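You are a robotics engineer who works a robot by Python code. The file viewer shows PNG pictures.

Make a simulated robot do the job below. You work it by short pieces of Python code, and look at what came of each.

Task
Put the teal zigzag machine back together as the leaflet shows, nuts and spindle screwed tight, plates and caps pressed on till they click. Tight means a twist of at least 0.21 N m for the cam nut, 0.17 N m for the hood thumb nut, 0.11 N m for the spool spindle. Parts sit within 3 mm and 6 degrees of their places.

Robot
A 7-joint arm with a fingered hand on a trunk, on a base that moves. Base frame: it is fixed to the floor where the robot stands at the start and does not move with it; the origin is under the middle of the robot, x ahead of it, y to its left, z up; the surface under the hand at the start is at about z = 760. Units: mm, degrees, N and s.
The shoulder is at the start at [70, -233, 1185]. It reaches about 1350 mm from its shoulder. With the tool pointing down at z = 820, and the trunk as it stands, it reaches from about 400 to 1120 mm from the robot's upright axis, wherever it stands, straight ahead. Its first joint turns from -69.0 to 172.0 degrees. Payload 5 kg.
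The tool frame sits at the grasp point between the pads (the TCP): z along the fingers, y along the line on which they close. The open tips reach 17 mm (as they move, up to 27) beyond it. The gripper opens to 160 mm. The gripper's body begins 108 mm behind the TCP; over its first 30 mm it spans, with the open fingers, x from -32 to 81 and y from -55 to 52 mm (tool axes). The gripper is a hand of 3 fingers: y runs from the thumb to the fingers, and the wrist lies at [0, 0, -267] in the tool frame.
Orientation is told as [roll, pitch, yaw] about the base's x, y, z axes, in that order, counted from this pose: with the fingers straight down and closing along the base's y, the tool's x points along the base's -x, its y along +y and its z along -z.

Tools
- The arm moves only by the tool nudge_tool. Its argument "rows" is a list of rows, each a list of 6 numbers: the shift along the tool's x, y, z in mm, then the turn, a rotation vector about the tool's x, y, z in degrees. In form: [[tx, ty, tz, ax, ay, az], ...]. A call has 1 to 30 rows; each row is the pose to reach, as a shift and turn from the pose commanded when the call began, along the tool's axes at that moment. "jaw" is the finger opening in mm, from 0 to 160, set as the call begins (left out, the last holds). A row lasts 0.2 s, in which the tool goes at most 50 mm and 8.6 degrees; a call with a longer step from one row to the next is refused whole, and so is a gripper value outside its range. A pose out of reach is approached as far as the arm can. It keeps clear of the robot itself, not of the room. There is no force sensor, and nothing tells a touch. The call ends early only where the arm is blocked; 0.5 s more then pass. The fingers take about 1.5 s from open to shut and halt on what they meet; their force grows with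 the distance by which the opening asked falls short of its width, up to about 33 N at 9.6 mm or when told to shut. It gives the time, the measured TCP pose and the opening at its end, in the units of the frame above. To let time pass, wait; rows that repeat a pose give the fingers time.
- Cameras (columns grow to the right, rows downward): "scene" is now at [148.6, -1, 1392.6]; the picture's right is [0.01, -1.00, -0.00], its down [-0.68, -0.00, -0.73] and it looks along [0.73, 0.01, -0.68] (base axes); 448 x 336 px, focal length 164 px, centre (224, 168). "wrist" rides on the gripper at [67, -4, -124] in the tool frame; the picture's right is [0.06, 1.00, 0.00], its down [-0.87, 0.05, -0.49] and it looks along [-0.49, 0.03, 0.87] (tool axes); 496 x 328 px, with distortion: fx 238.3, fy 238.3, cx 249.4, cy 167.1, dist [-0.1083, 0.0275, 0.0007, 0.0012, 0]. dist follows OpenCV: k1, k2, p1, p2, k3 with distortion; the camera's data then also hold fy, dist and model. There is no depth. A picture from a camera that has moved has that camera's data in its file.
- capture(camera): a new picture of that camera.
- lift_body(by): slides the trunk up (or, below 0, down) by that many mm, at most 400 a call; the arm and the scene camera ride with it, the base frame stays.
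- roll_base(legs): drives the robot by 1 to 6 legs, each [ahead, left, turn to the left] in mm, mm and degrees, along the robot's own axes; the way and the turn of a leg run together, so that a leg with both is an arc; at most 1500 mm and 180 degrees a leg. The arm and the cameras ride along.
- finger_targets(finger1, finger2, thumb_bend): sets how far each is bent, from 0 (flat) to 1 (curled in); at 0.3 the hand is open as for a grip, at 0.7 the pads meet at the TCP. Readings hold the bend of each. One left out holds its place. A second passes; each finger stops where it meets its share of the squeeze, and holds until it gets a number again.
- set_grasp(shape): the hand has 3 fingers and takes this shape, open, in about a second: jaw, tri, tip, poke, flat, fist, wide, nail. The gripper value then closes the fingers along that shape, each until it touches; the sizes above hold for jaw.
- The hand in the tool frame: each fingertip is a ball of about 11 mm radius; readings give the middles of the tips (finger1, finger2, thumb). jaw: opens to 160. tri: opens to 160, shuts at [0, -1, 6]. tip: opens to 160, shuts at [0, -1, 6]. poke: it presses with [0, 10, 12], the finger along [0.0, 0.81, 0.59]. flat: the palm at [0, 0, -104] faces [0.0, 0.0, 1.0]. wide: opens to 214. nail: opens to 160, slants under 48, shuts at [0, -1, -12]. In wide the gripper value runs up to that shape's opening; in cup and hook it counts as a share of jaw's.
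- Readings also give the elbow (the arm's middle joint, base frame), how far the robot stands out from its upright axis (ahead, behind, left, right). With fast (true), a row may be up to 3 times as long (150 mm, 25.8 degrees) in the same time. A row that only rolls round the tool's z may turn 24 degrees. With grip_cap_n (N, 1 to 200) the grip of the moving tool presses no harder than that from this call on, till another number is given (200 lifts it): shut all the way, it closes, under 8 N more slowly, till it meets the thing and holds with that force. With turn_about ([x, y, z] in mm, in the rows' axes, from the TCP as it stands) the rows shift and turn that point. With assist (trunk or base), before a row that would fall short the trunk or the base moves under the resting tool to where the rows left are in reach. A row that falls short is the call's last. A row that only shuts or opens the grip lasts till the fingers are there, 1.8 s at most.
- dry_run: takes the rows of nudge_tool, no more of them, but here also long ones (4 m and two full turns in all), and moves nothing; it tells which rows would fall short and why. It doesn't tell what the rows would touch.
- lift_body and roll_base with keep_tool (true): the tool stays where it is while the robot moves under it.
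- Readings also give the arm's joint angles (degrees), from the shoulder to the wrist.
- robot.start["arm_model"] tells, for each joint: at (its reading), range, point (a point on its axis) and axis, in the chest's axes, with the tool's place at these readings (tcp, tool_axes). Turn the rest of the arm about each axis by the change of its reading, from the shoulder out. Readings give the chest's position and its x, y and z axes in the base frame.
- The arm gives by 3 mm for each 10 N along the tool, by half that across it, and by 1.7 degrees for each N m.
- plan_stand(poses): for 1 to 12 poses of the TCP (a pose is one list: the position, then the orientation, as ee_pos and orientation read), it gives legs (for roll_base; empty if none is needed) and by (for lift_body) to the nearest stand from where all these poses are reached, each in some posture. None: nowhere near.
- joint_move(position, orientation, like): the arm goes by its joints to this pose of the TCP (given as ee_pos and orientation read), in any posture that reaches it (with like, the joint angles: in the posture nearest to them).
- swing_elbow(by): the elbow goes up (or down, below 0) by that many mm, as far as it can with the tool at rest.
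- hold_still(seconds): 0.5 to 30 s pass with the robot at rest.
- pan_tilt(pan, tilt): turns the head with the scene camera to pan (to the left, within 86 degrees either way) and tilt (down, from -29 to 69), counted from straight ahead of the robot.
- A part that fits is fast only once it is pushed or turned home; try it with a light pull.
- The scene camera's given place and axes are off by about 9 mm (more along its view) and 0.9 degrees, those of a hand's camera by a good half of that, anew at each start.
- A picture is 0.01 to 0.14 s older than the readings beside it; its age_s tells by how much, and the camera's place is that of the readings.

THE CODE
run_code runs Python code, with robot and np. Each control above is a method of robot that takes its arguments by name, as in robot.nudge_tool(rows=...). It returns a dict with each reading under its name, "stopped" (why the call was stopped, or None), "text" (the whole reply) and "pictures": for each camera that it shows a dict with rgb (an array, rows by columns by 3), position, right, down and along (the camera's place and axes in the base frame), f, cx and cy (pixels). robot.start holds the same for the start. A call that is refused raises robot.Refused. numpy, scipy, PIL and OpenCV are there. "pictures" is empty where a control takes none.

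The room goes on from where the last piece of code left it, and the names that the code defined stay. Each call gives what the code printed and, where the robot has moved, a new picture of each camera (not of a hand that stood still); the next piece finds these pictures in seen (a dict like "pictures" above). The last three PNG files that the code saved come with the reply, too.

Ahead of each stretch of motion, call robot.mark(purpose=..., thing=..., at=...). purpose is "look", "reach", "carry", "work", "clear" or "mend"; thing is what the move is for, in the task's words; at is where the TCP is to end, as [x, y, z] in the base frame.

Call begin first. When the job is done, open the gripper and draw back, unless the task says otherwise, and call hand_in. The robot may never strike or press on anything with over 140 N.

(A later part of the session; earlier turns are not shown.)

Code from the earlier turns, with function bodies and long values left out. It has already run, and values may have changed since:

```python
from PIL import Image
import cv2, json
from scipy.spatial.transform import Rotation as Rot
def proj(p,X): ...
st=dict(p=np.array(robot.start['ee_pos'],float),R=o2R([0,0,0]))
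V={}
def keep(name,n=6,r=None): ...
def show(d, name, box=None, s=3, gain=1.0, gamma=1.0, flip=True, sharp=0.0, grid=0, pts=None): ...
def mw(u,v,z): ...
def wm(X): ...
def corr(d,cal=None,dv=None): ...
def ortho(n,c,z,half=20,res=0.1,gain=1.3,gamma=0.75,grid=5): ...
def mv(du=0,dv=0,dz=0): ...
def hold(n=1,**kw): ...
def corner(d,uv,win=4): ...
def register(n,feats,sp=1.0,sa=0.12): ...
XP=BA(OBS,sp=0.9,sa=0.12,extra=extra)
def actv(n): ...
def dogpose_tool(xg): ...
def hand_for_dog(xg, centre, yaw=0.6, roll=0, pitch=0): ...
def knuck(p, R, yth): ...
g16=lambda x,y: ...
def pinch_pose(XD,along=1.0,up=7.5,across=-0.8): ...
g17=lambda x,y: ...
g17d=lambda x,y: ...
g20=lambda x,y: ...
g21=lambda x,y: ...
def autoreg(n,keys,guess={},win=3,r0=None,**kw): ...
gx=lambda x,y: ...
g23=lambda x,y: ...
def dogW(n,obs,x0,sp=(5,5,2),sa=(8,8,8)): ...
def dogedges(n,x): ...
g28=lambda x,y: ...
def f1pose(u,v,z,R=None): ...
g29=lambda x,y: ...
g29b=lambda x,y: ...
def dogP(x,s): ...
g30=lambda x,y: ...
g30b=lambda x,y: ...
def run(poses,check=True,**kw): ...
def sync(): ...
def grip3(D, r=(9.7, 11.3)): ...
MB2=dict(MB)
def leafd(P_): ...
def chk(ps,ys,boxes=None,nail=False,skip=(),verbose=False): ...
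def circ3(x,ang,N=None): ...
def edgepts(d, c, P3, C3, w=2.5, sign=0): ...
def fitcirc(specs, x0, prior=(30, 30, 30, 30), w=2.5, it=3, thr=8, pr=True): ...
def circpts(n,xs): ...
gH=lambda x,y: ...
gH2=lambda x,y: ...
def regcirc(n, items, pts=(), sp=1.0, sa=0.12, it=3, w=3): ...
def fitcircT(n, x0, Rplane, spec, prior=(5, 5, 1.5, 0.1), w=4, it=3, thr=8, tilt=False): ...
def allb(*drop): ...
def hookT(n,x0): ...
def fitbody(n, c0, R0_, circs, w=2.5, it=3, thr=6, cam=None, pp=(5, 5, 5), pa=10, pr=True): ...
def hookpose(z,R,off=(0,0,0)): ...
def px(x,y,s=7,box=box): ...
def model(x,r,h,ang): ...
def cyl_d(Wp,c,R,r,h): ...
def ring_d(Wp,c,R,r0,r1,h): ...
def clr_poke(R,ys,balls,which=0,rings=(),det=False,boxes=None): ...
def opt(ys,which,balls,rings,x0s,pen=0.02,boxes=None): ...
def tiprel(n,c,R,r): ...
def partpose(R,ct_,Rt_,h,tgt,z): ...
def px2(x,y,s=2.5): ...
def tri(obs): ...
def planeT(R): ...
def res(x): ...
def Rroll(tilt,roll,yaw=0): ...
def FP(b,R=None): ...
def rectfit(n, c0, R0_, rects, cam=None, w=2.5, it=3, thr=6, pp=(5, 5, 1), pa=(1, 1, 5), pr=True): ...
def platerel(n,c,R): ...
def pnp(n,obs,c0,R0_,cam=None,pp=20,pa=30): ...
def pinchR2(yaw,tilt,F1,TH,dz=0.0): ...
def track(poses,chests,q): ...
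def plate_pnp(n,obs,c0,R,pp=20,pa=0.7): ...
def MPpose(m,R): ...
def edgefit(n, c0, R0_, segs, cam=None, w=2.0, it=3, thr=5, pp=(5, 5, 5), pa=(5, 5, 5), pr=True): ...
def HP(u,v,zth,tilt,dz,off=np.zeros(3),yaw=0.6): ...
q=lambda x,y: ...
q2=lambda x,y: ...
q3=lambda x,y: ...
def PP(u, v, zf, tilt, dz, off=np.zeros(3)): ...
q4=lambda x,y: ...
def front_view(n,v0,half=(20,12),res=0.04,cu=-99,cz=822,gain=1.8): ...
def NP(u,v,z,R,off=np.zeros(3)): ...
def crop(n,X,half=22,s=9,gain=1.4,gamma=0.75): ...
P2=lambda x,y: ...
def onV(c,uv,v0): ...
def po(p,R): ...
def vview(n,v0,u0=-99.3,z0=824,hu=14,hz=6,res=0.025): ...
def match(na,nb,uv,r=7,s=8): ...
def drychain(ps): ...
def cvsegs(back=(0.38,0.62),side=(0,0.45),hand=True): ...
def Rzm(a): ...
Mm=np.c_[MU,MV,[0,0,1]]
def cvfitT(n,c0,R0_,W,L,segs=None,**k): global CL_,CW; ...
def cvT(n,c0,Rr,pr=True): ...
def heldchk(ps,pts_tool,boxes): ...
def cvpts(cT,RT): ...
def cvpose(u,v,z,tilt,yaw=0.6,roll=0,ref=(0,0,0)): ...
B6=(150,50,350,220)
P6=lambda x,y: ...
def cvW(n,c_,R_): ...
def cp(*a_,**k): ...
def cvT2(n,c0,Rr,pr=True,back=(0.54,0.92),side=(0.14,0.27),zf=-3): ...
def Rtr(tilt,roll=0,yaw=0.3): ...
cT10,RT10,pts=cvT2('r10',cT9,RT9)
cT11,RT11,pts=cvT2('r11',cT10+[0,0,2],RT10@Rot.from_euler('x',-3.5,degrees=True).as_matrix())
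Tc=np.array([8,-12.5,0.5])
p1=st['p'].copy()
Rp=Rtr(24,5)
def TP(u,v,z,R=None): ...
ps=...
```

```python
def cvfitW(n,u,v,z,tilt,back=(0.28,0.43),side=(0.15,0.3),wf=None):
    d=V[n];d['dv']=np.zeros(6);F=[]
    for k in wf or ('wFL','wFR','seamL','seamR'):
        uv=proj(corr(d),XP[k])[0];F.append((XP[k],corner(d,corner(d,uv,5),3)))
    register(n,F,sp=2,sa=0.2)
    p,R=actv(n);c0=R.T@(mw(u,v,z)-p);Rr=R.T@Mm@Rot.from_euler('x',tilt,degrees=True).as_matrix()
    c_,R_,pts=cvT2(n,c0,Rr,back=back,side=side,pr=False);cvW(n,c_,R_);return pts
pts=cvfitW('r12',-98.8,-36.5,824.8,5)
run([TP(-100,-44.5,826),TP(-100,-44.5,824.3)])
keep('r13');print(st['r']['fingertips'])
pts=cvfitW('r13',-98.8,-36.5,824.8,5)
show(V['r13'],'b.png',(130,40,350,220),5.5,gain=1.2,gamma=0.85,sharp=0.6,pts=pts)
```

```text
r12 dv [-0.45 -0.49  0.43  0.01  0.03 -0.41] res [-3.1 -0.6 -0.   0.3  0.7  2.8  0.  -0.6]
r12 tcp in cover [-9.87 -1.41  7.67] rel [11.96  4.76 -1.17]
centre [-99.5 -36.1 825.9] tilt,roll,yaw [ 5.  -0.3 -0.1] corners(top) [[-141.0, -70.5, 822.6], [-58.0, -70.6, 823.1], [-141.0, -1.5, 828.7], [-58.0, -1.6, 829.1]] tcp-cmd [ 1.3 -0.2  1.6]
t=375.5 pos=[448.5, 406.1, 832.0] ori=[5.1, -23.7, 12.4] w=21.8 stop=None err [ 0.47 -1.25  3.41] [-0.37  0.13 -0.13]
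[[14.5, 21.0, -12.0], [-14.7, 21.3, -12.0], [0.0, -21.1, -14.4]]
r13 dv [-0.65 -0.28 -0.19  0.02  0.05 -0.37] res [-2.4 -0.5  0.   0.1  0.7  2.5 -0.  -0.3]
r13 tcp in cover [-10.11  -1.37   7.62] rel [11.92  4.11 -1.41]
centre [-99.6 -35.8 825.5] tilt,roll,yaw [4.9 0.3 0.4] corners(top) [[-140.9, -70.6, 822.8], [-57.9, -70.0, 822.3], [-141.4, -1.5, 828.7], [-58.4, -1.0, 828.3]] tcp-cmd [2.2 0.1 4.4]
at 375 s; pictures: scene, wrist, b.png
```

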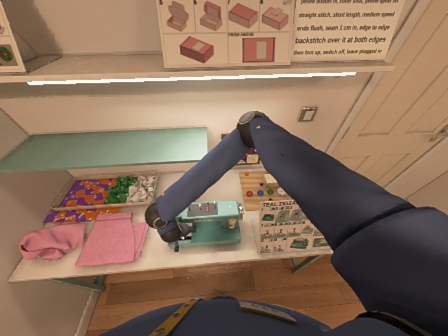

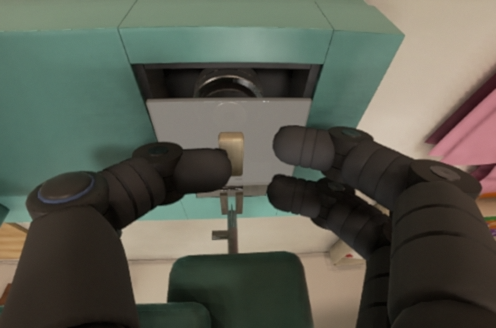

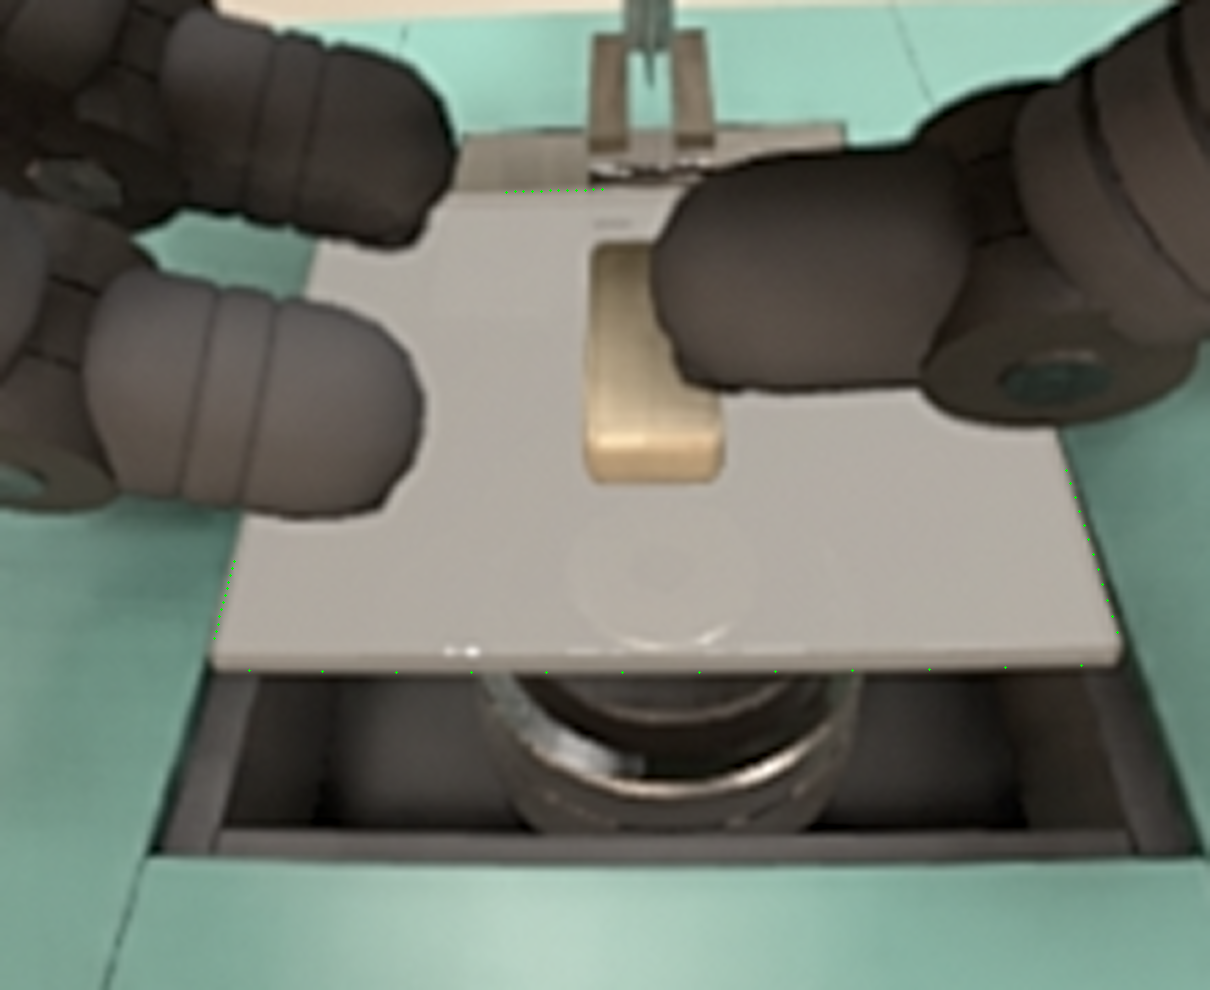

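```python
run([TP(-99.5,-42.5,824.5),TP(-99.3,-40.5,824.7)])
keep('r14');print(st['r']['fingertips'])
pts=cvfitW('r14',-98.8,-34.5,824.8,4)
show(V['r14'],'b.png',(130,40,350,220),5.5,gain=1.2,gamma=0.85,sharp=0.6,pts=pts)
```

```text
t=376.4 pos=[451.6, 405.2, 834.1] ori=[5.2, -23.8, 12.2] w=21.6 stop=None err [-0.48 -2.46  5.11] [-0.26  0.05 -0.29]
[[14.5, 21.0, -12.0], [-14.7, 21.3, -12.0], [0.4, -19.9, -14.4]]
r14 dv [ 0.41 -0.97  1.2  -0.01  0.01 -0.05] res [ 1.8 -1.6 -0.8 -0.6 -0.2  3.4  0.2  0.4]
r14 tcp in cover [-9.67 -1.38  8.21] rel [11.71  4.08 -1.88]
centre [-100.4  -33.2  826. ] tilt,roll,yaw [5.1 0.3 1.1] corners(top) [[-141.2, -68.5, 823.1], [-58.2, -66.9, 822.7], [-142.5, 0.6, 829.2], [-59.5, 2.1, 828.8]] tcp-cmd [ 1.2 -1.5  5.1]
at 376 s; pictures: scene, wrist, b.png
```

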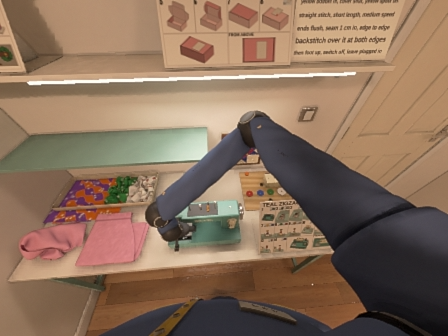

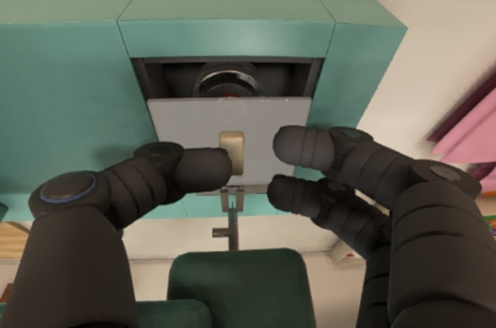

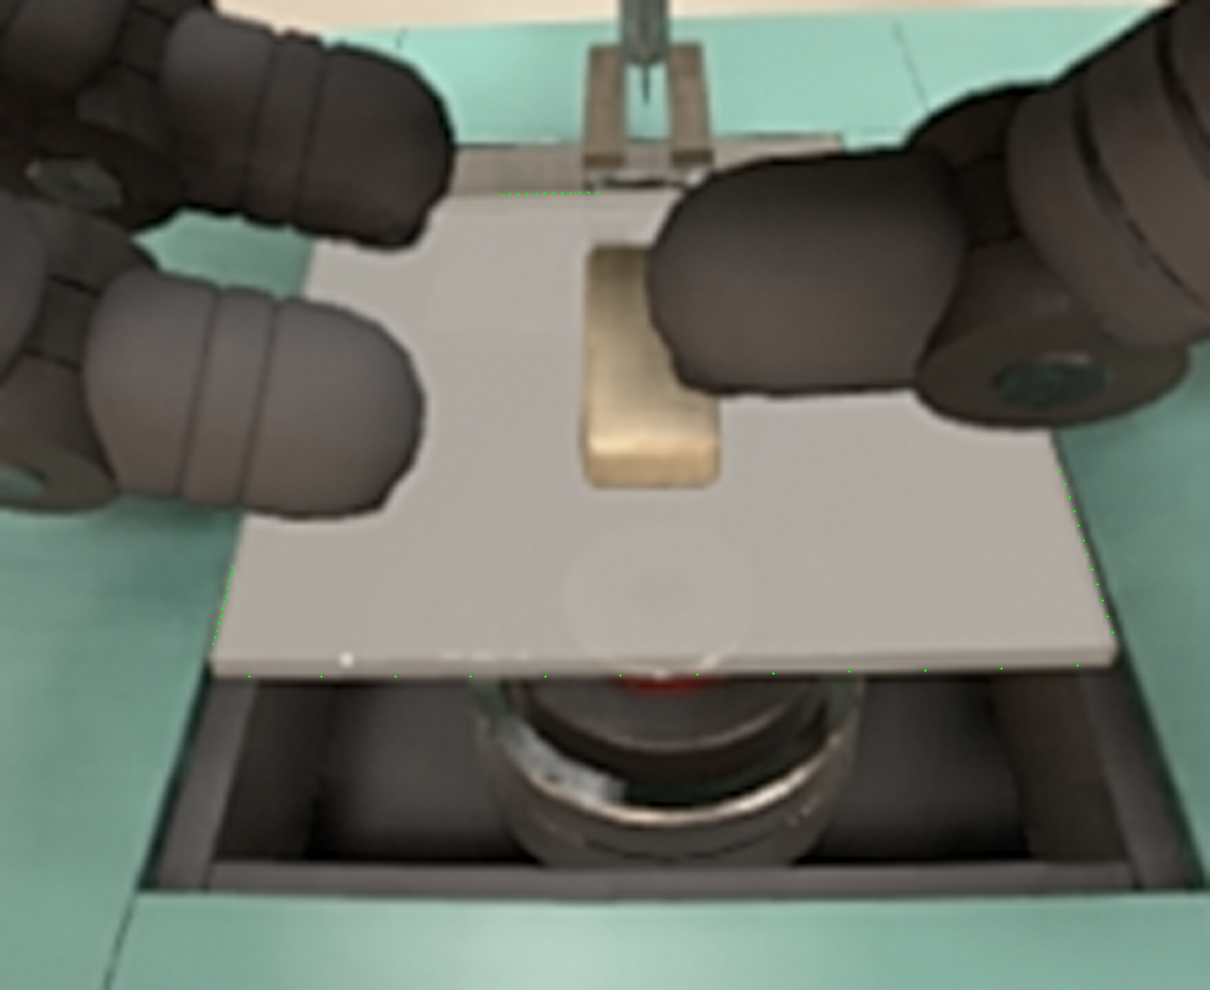

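```python
run([TP(-99,-43,824.3),TP(-99,-45.5,824.0),TP(-99,-48,823.8)])
keep('r15');print(st['r']['fingertips'])
pts=cvfitW('r15',-98.8,-38.5,824.8,4)
show(V['r15'],'b.png',(130,40,350,220),5.5,gain=1.2,gamma=0.85,sharp=0.6,pts=pts)
```

```text
t=377.5 pos=[446.0, 405.5, 834.4] ori=[4.9, -23.9, 12.7] w=22.0 stop=None err [ 1.12 -0.02  6.31] [-0.51 -0.11  0.09]
[[14.5, 21.0, -12.0], [-14.7, 21.3, -12.0], [-0.4, -23.0, -13.0]]
r15 dv [ 0.12 -0.24 -0.37  0.03  0.05 -0.32] res [-1.7 -0.5 -0.1 -0.1  1.1  1.9  0.  -0. ]
r15 tcp in cover [-10.27  -2.53   8.93] rel [11.67  5.16 -1.26]
centre [-99.1 -36.5 825.4] tilt,roll,yaw [ 5.2 -0.8  0.2] corners(top) [[-140.4, -71.2, 821.7], [-57.4, -70.9, 822.9], [-140.7, -2.2, 827.9], [-57.7, -1.9, 829.1]] tcp-cmd [1.4 1.6 5.8]
at 377 s; pictures: scene, wrist, b.png
```

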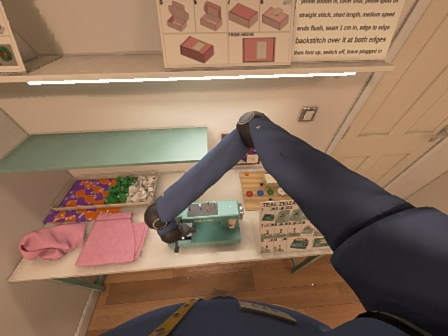

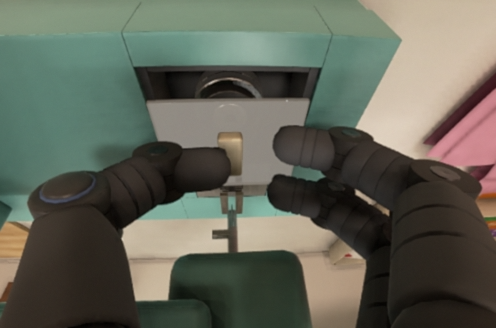

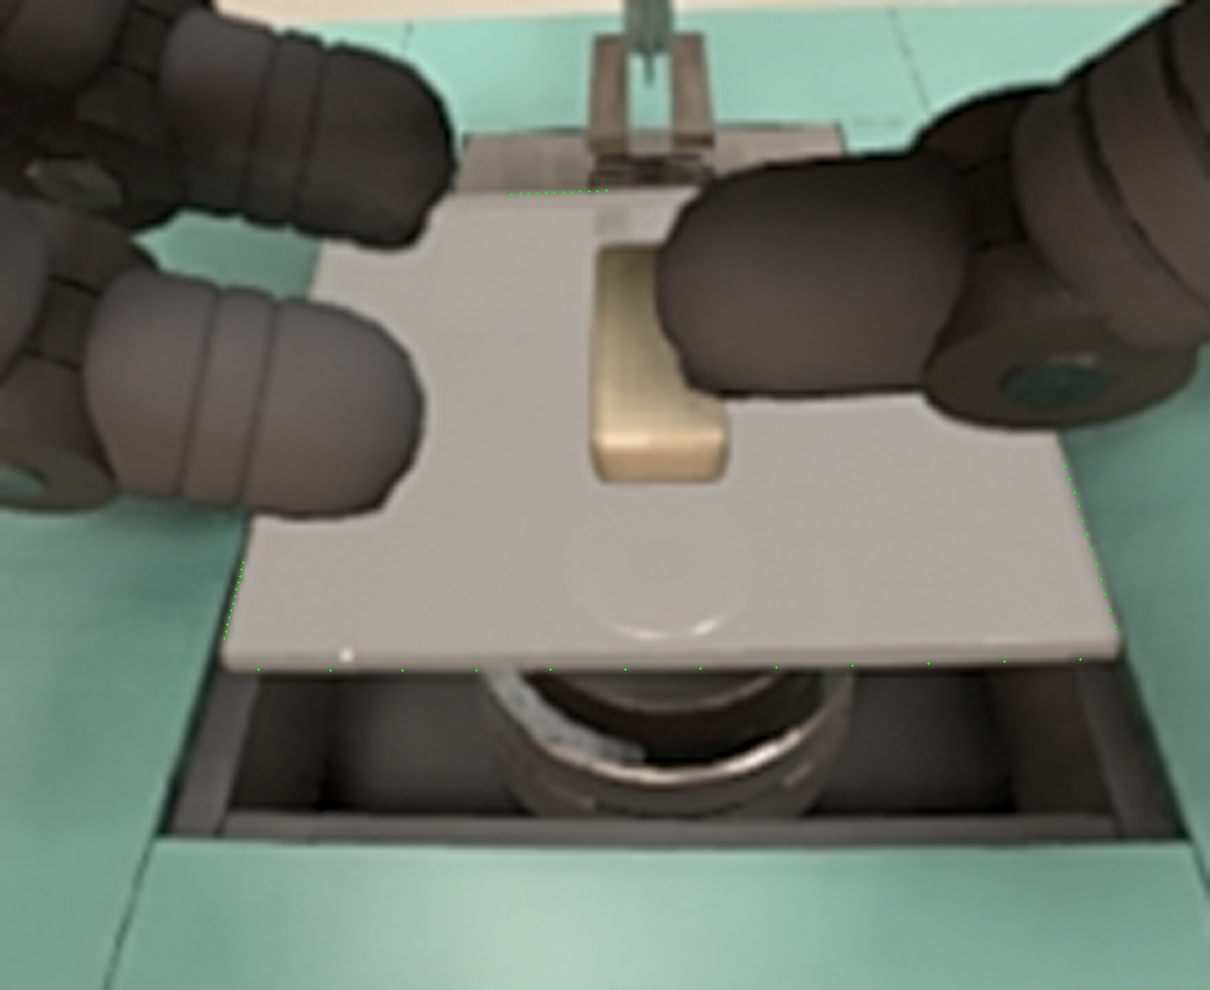

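```python
X=mw(-99,5,824)
ims=[crop(n,X,half=17) for n in ['r11','r12','r13','r14','r15','r9']]
im=np.vstack([np.hstack(ims[:3]),np.hstack(ims[3:])]);Image.fromarray(cv2.resize(im,None,fx=1.3,fy=1.3,interpolation=cv2.INTER_CUBIC)).save('a.png')
```

```text
at 377 s; pictures: a.png
```

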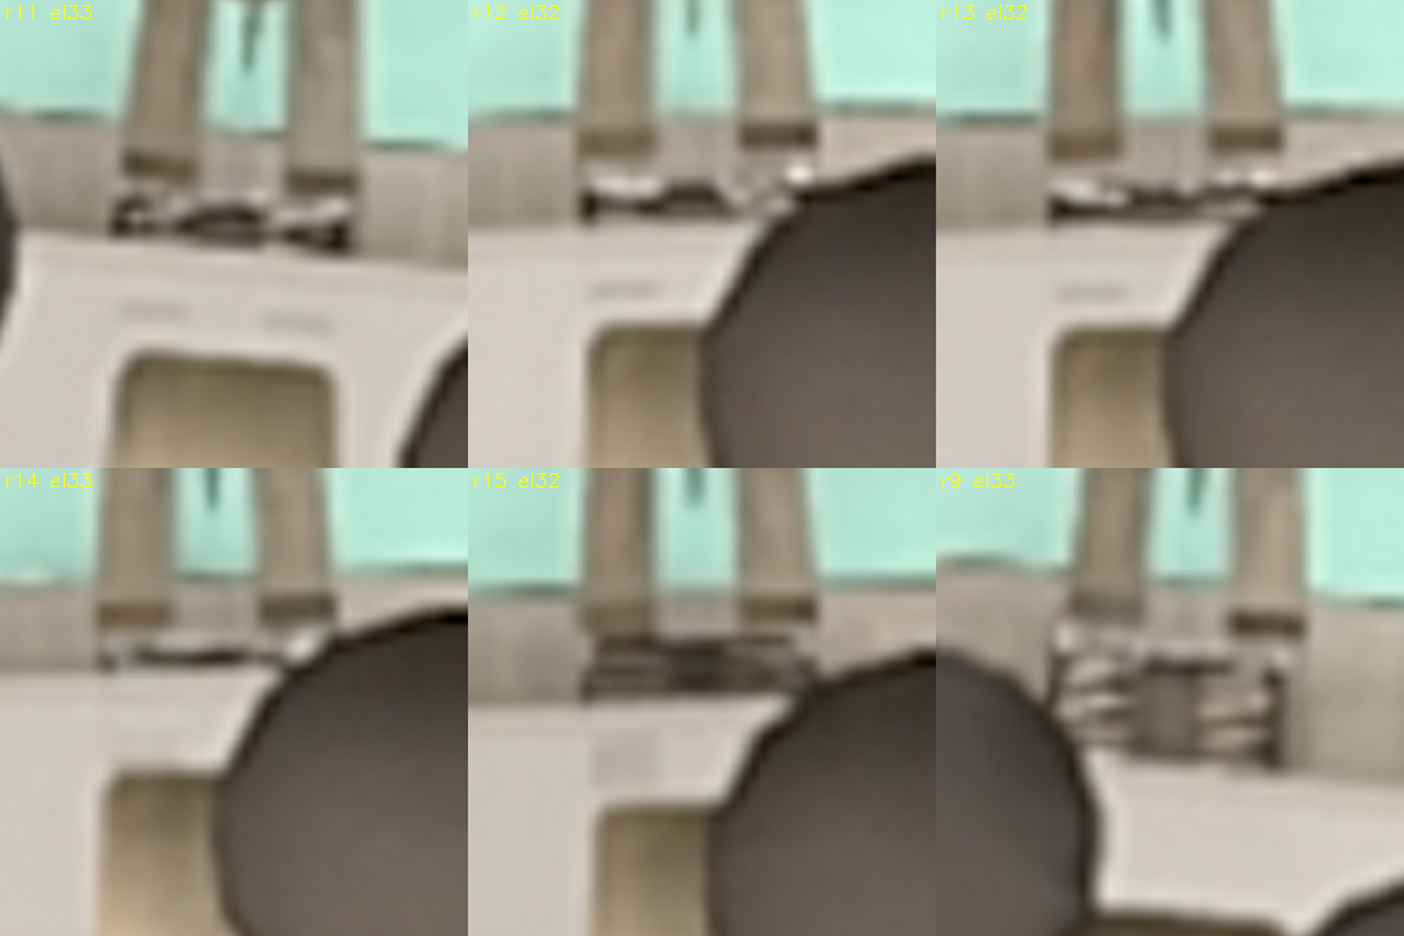

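```python
run([TP(-98.7,-48.5,826),TP(-98.5,-51,826.2),TP(-98.5,-53.5,826),TP(-98.5,-55.5,825.3)])
keep('r16');print(st['r']['fingertips'])
pts=cvfitW('r16',-98.8,-44,824,3)
show(V['r16'],'b.png',(130,40,350,220),5.5,gain=1.2,gamma=0.85,sharp=0.6,pts=pts)
Image.fromarray(cv2.resize(crop('r16',X,half=20),None,fx=2.5,fy=2.5,interpolation=cv2.INTER_CUBIC)).save('a.png')
```

```text
t=378.8 pos=[441.4, 404.0, 835.0] ori=[5.0, -23.9, 12.4] w=22.9 stop=None err [3.66 0.82 5.41] [-0.42 -0.09 -0.17]
[[14.5, 21.0, -12.0], [-14.7, 21.3, -12.0], [-0.4, -23.5, -12.8]]
r16 dv [ 0.75 -0.49 -0.1  -0.03  0.05 -0.04] res [-0.7 -1.  -0.2 -1.2  2.4  0.5  0.1  1.4]
r16 tcp in cover [-13.26  -0.43   9.81] rel [15.08  0.62 -0.95]
centre [-97.5 -44.7 823.6] tilt,roll,yaw [1.9 3.8 1. ] corners(top) [[-138.4, -80.1, 825.2], [-55.6, -78.6, 819.6], [-139.5, -10.8, 827.5], [-56.7, -9.4, 821.9]] tcp-cmd [0.3 3.3 4.6]
at 379 s; pictures: scene, wrist, b.png, a.png
```

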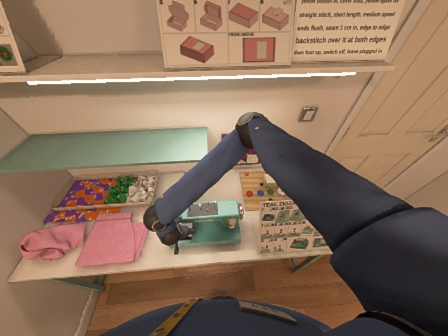

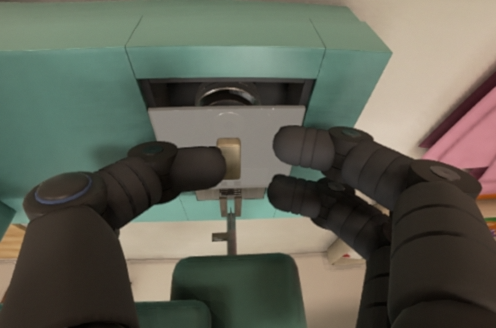

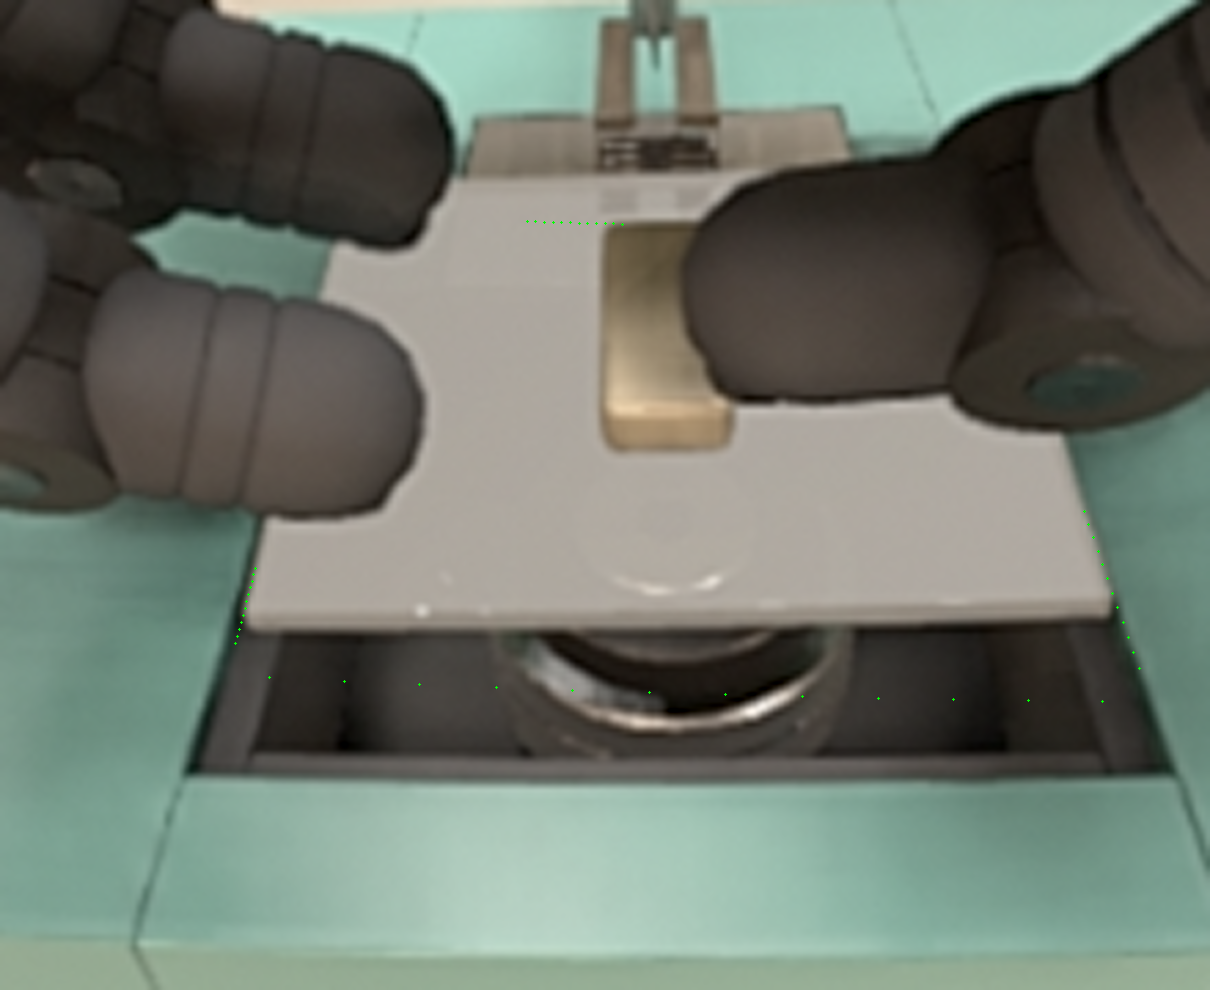

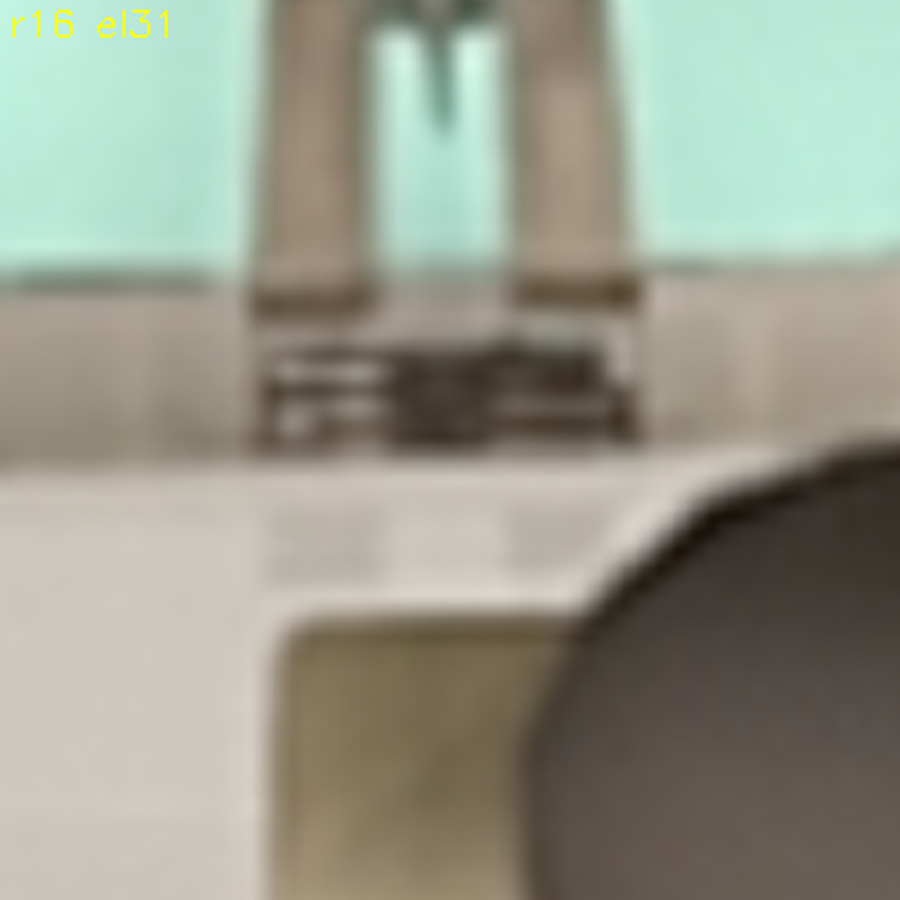

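```python
pts=cvfitW('r16',-98.8,-38.5,825.3,5)
show(V['r16'],'b.png',(130,40,350,220),5.5,gain=1.2,gamma=0.85,sharp=0.6,pts=pts)
for n in ('r11','r12','r13','r14','r15','r16'):
    d=V[n];print(n,wm(d['cmd'][0]).round(1),wm(d['meas'][0]).round(1),wm(actv(n)[0]).round(1),d['q'])
ims=[ortho(n,(-99,5),821.9,half=(34,26),res=0.1,grid=5,gain=1.1) for n in ('r9','r16')]
Image.fromarray(np.hstack(ims)).save('a.png')
```

```text
r16 dv [ 0.75 -0.49 -0.1  -0.03  0.05 -0.04] res [-0.7 -1.  -0.2 -1.2  2.4  0.5  0.1  1.4]
r16 tcp in cover [-11.08  -7.86  10.1 ] rel [11.9   5.57 -1.02]
centre [-98.8 -37.  825.1] tilt,roll,yaw [ 5.  -1.   0.1] corners(top) [[-140.2, -71.6, 821.3], [-57.2, -71.4, 822.8], [-140.5, -2.5, 827.3], [-57.5, -2.4, 828.8]] tcp-cmd [0.3 3.3 4.6]
r11 [-100.2  -39.9  829.8] [-100.4  -38.7  830.7] [-99.1 -40.8 828.8] [82.9, -15.7, -126.3, 105.5, -71.4, -32.5, 119.3]
r12 [-110.7  -38.   831.8] [-110.3  -38.   832.1] [-109.4  -38.1  833.4] [80.1, -11.4, -124.5, 108.6, -69.2, -43.0, 118.4]
r13 [-111.9  -38.   828.6] [-110.5  -37.8  832. ] [-109.7  -37.8  833. ] [80.0, -11.2, -124.4, 108.4, -69.0, -42.8, 118.0]
r14 [-111.2  -34.   829. ] [-108.9  -35.   834.1] [-110.   -35.5  834.1] [80.1, -10.9, -124.2, 108.3, -68.8, -42.6, 117.6]
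r15 [-110.9  -41.5  828.1] [-110.6  -40.4  834.4] [-109.4  -39.9  833.9] [80.0, -11.3, -124.3, 108.7, -69.6, -43.0, 118.5]
r16 [-110.4  -49.   829.6] [-110.3  -45.2  835. ] [-110.1  -45.7  834.2] [79.8, -11.7, -124.3, 109.2, -70.4, -43.4, 119.6]
at 379 s; pictures: b.png, a.png
```

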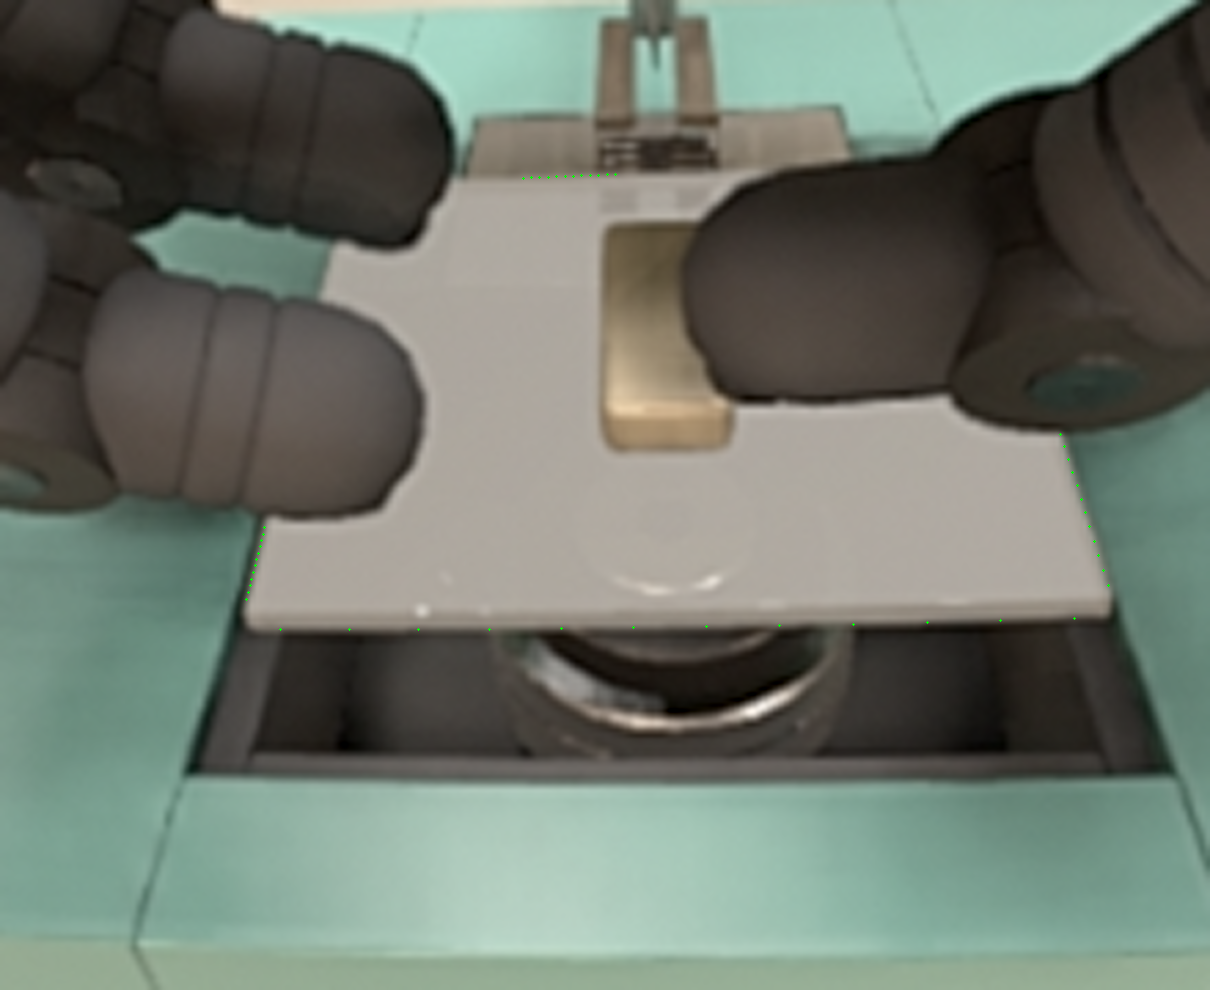

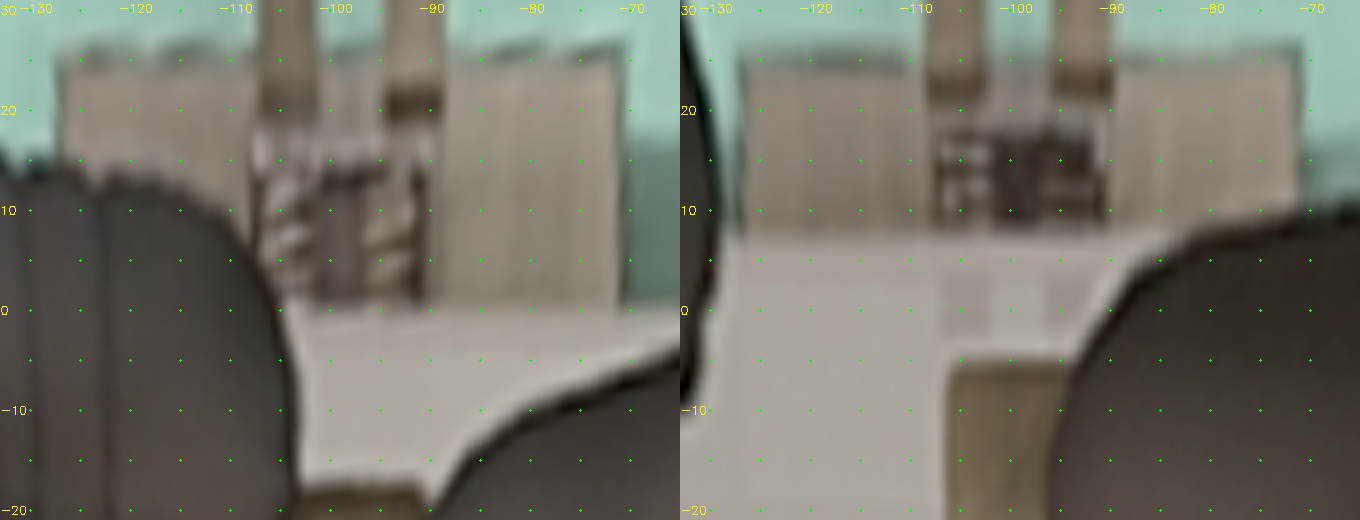

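```python
run([TP(-99.5,-53.3,825.6),TP(-100,-51.3,825.8)])
keep('r17');print(st['r']['fingertips'])
pts=cvfitW('r17',-98.8,-37,825.0,4.5)
show(V['r17'],'b.png',(130,40,350,220),5.5,gain=1.2,gamma=0.85,sharp=0.6,pts=pts)
Image.fromarray(cv2.resize(crop('r17',X,half=20),None,fx=2.5,fy=2.5,interpolation=cv2.INTER_CUBIC)).save('a.png')
```

```text
t=379.7 pos=[443.1, 403.9, 834.1] ori=[5.0, -23.8, 12.4] w=23.3 stop=None err [ 1.66 -1.77  4.01] [-0.44  0.01 -0.17]
[[14.5, 21.0, -12.0], [-14.7, 21.3, -12.0], [-0.4, -23.5, -12.8]]
r17 dv [ 0.03 -0.97 -0.78 -0.01  0.08 -0.14] res [-0.7 -1.6 -0.3 -1.5  2.4  1.5  0.1  0.5]
r17 tcp in cover [-10.91  -7.73   9.37] rel [11.84  5.15 -1.23]
centre [-99.3 -35.  825.2] tilt,roll,yaw [ 5.  -0.6  0.2] corners(top) [[-140.6, -69.7, 821.7], [-57.6, -69.4, 822.6], [-141.0, -0.7, 827.8], [-58.0, -0.4, 828.7]] tcp-cmd [1.6 1.2 3.6]
at 380 s; pictures: scene, wrist, b.png, a.png
```

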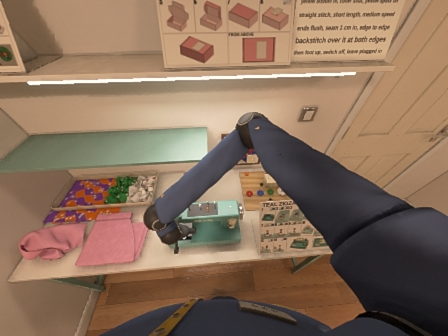

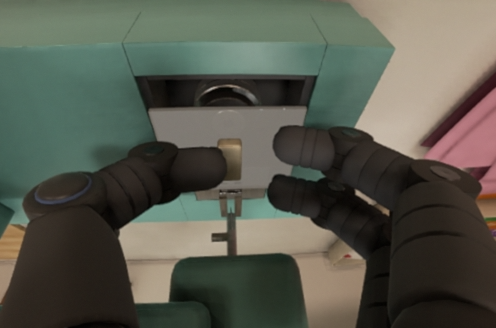

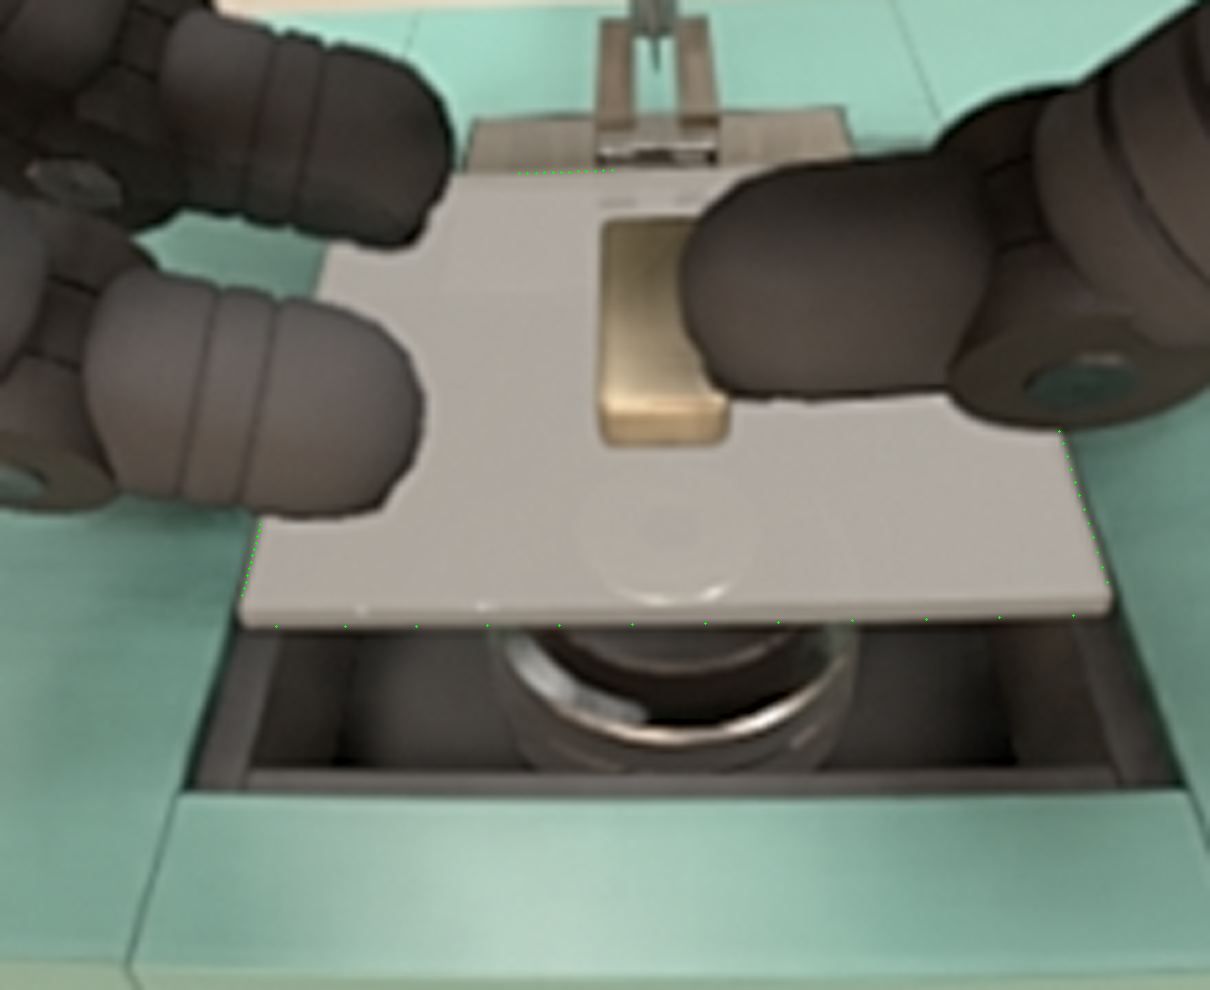

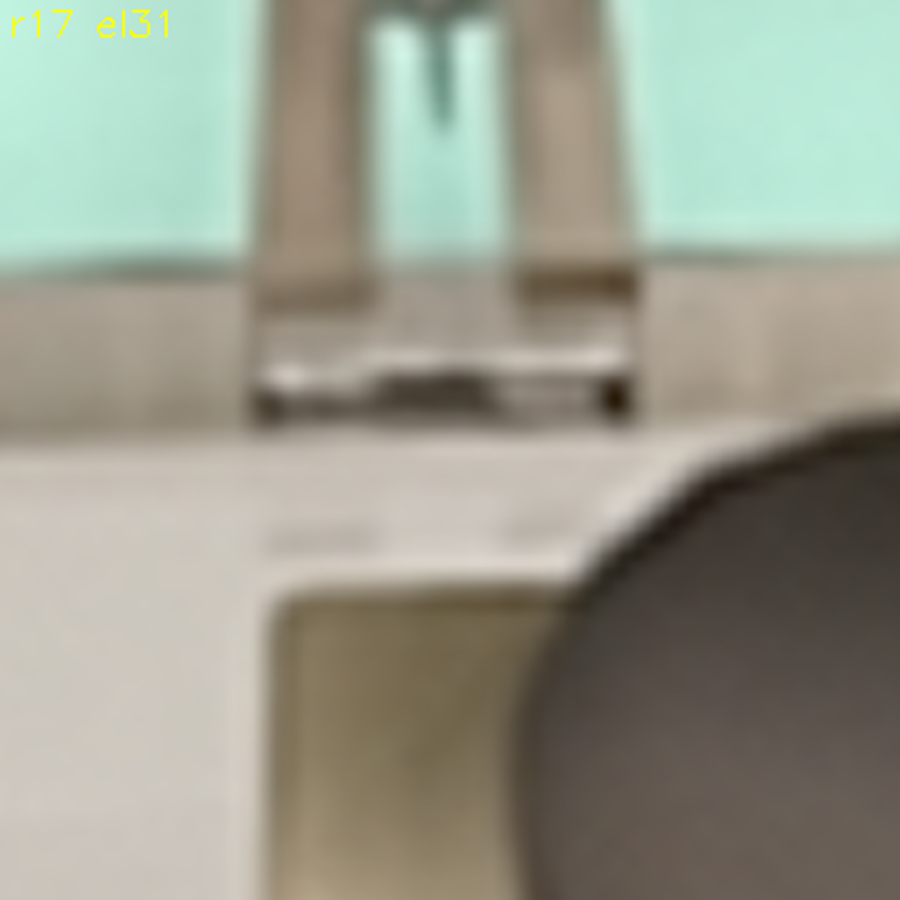

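```python
p1=st['p'].copy()
Rq=Rtr(22,1)
G=mw(-99.6,-36.8,829.2)
ps=[(p1+mv(1,1,4.5),Rp),(p1+mv(2.5,3,8),Rtr(23.5,4)),(G+mv(-3,-2,8.5),Rtr(22.7,2.5)),(G+mv(0,0,6.5),Rq),(G+mv(0,0,3),Rq),(G,Rq)]
print([wm(p+R@Tc).round(1).tolist() for p,R in ps])
chk(ps,(21,21,22),MB2,nail=True)
run(ps)
keep('r18');print(st['r']['fingertips'])
pts=cvfitW('r18',-98.8,-35,825.0,5,back=(0.45,0.65))
show(V['r18'],'b.png',(130,40,350,220),5.5,gain=1.2,gamma=0.85,sharp=0.6,pts=pts)
```

```text
[[-98.7, -50.8, 829.8], [-97.1, -48.8, 833.6], [-90.2, -45.9, 833.6], [-87.1, -44.0, 832.0], [-87.1, -44.0, 828.5], [-87.1, -44.0, 825.5]]
6 rows [(5.5, 'arm', 'th2', 3), (8.7, 'bedL', 'f10', 5), (9.4, 'head', 'f21', 3), (9.4, 'ledL', 'f10', 5), (11.0, 'bedR', 'th0', 5), (11.9, 'ledR', 'th0', 5), (13.8, 'foot', 'f20', 5)]
t=381.6 pos=[453.6, 394.2, 829.8] ori=[1.1, -21.9, 14.2] w=21.4 stop=None err [ 1.42 -1.55  0.6 ] [-0.    0.1   0.01]
[[14.5, 21.0, -12.0], [-14.7, 21.3, -12.0], [0.3, -21.7, -13.1]]
r18 dv [ 0.74 -0.27  0.88 -0.04 -0.02  0.22] res [-1.   0.3 -0.1 -0.3  0.7 -2.   0.1  1.2]
r18 tcp in cover [ 0.26 -2.49  4.08] rel [ 9.89  0.9  -0.45]
centre [-99.  -33.7 825.2] tilt,roll,yaw [ 5.1 -0.1  0.6] corners(top) [[-140.1, -68.7, 822.0], [-57.1, -67.8, 822.1], [-140.9, 0.4, 828.2], [-57.9, 1.2, 828.3]] tcp-cmd [ 0.9  0.2 -0.2]
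at 382 s; pictures: scene, wrist, b.png
```

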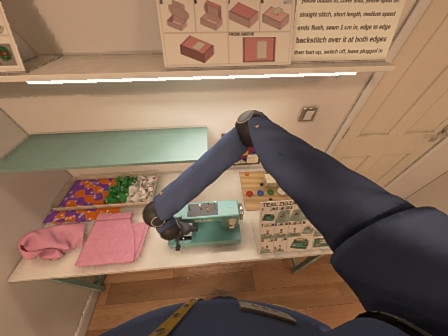

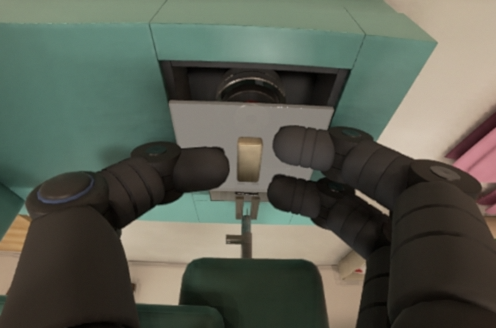

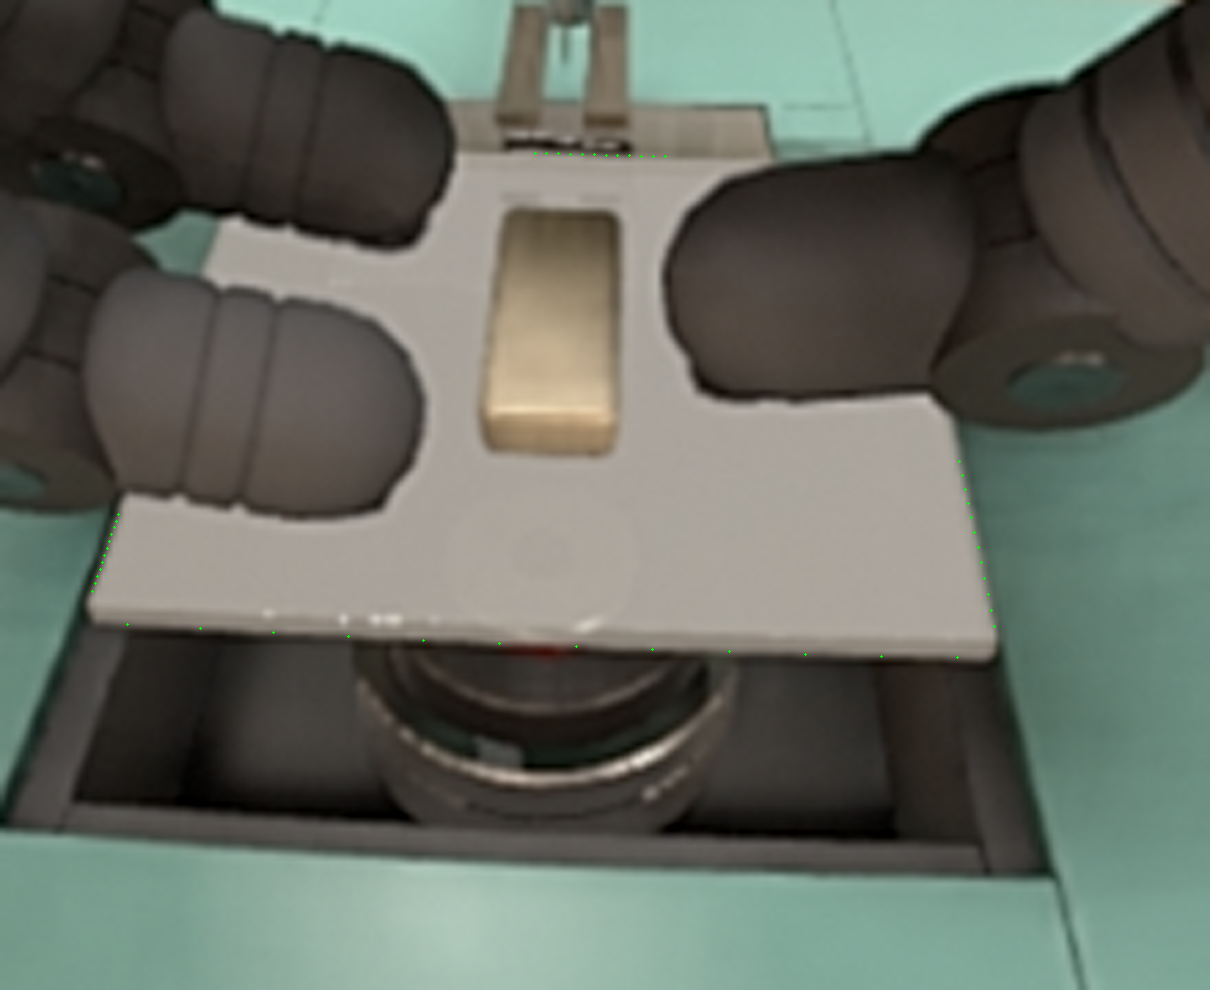

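```python
hold(1,jaw=0,grip_cap_n=10)
print(st['r']['fingertips'])
run([(G+mv(0,-2,-1.5),Rq),(G+mv(0,-5.5,-2),Rq),(G+mv(0,-8.5,-2),Rq)])
keep('r19');print(st['r']['fingertips'])
pts=cvfitW('r19',-98.8,-40.5,825.0,5,back=(0.52,0.7))
show(V['r19'],'b.png',(130,40,350,220),5.5,gain=1.2,gamma=0.85,sharp=0.6,pts=pts)
Image.fromarray(cv2.resize(crop('r19',X,half=20),None,fx=2.5,fy=2.5,interpolation=cv2.INTER_CUBIC)).save('a.png')
```

```text
t=383.1 pos=[453.0, 395.4, 829.9] ori=[1.1, -21.9, 14.2] w=4.8 stop=None err [ 0.82 -0.35  0.7 ] [-0.    0.1   0.01]
[[15.6, 14.0, -12.2], [-14.2, 8.5, -12.9], [-0.3, -14.5, -13.1]]
t=384.0 pos=[446.0, 393.4, 829.9] ori=[1.0, -21.9, 14.2] w=4.0 stop=None err [ 2.06 -0.25  2.7 ] [-0.09  0.08 -0.03]
[[15.6, 14.0, -12.2], [-14.7, 6.6, -14.0], [-0.3, -14.5, -13.1]]
r19 dv [ 0.63 -0.55 -0.06  0.01  0.06 -0.15] res [-0.9 -0.9 -0.1 -0.6  2.7  2.4  0.   0.3]
r19 tcp in cover [ 0.93 -3.23  4.09] rel [10.46  0.97 -1.06]
centre [-99.5 -39.5 824.6] tilt,roll,yaw [ 4.4 -0.3  0.9] corners(top) [[-140.5, -74.7, 821.7], [-57.5, -73.4, 822.1], [-141.6, -5.6, 827.0], [-58.6, -4.3, 827.5]] tcp-cmd [1.  2.3 1.2]
at 384 s; pictures: scene, wrist, b.png, a.png
```

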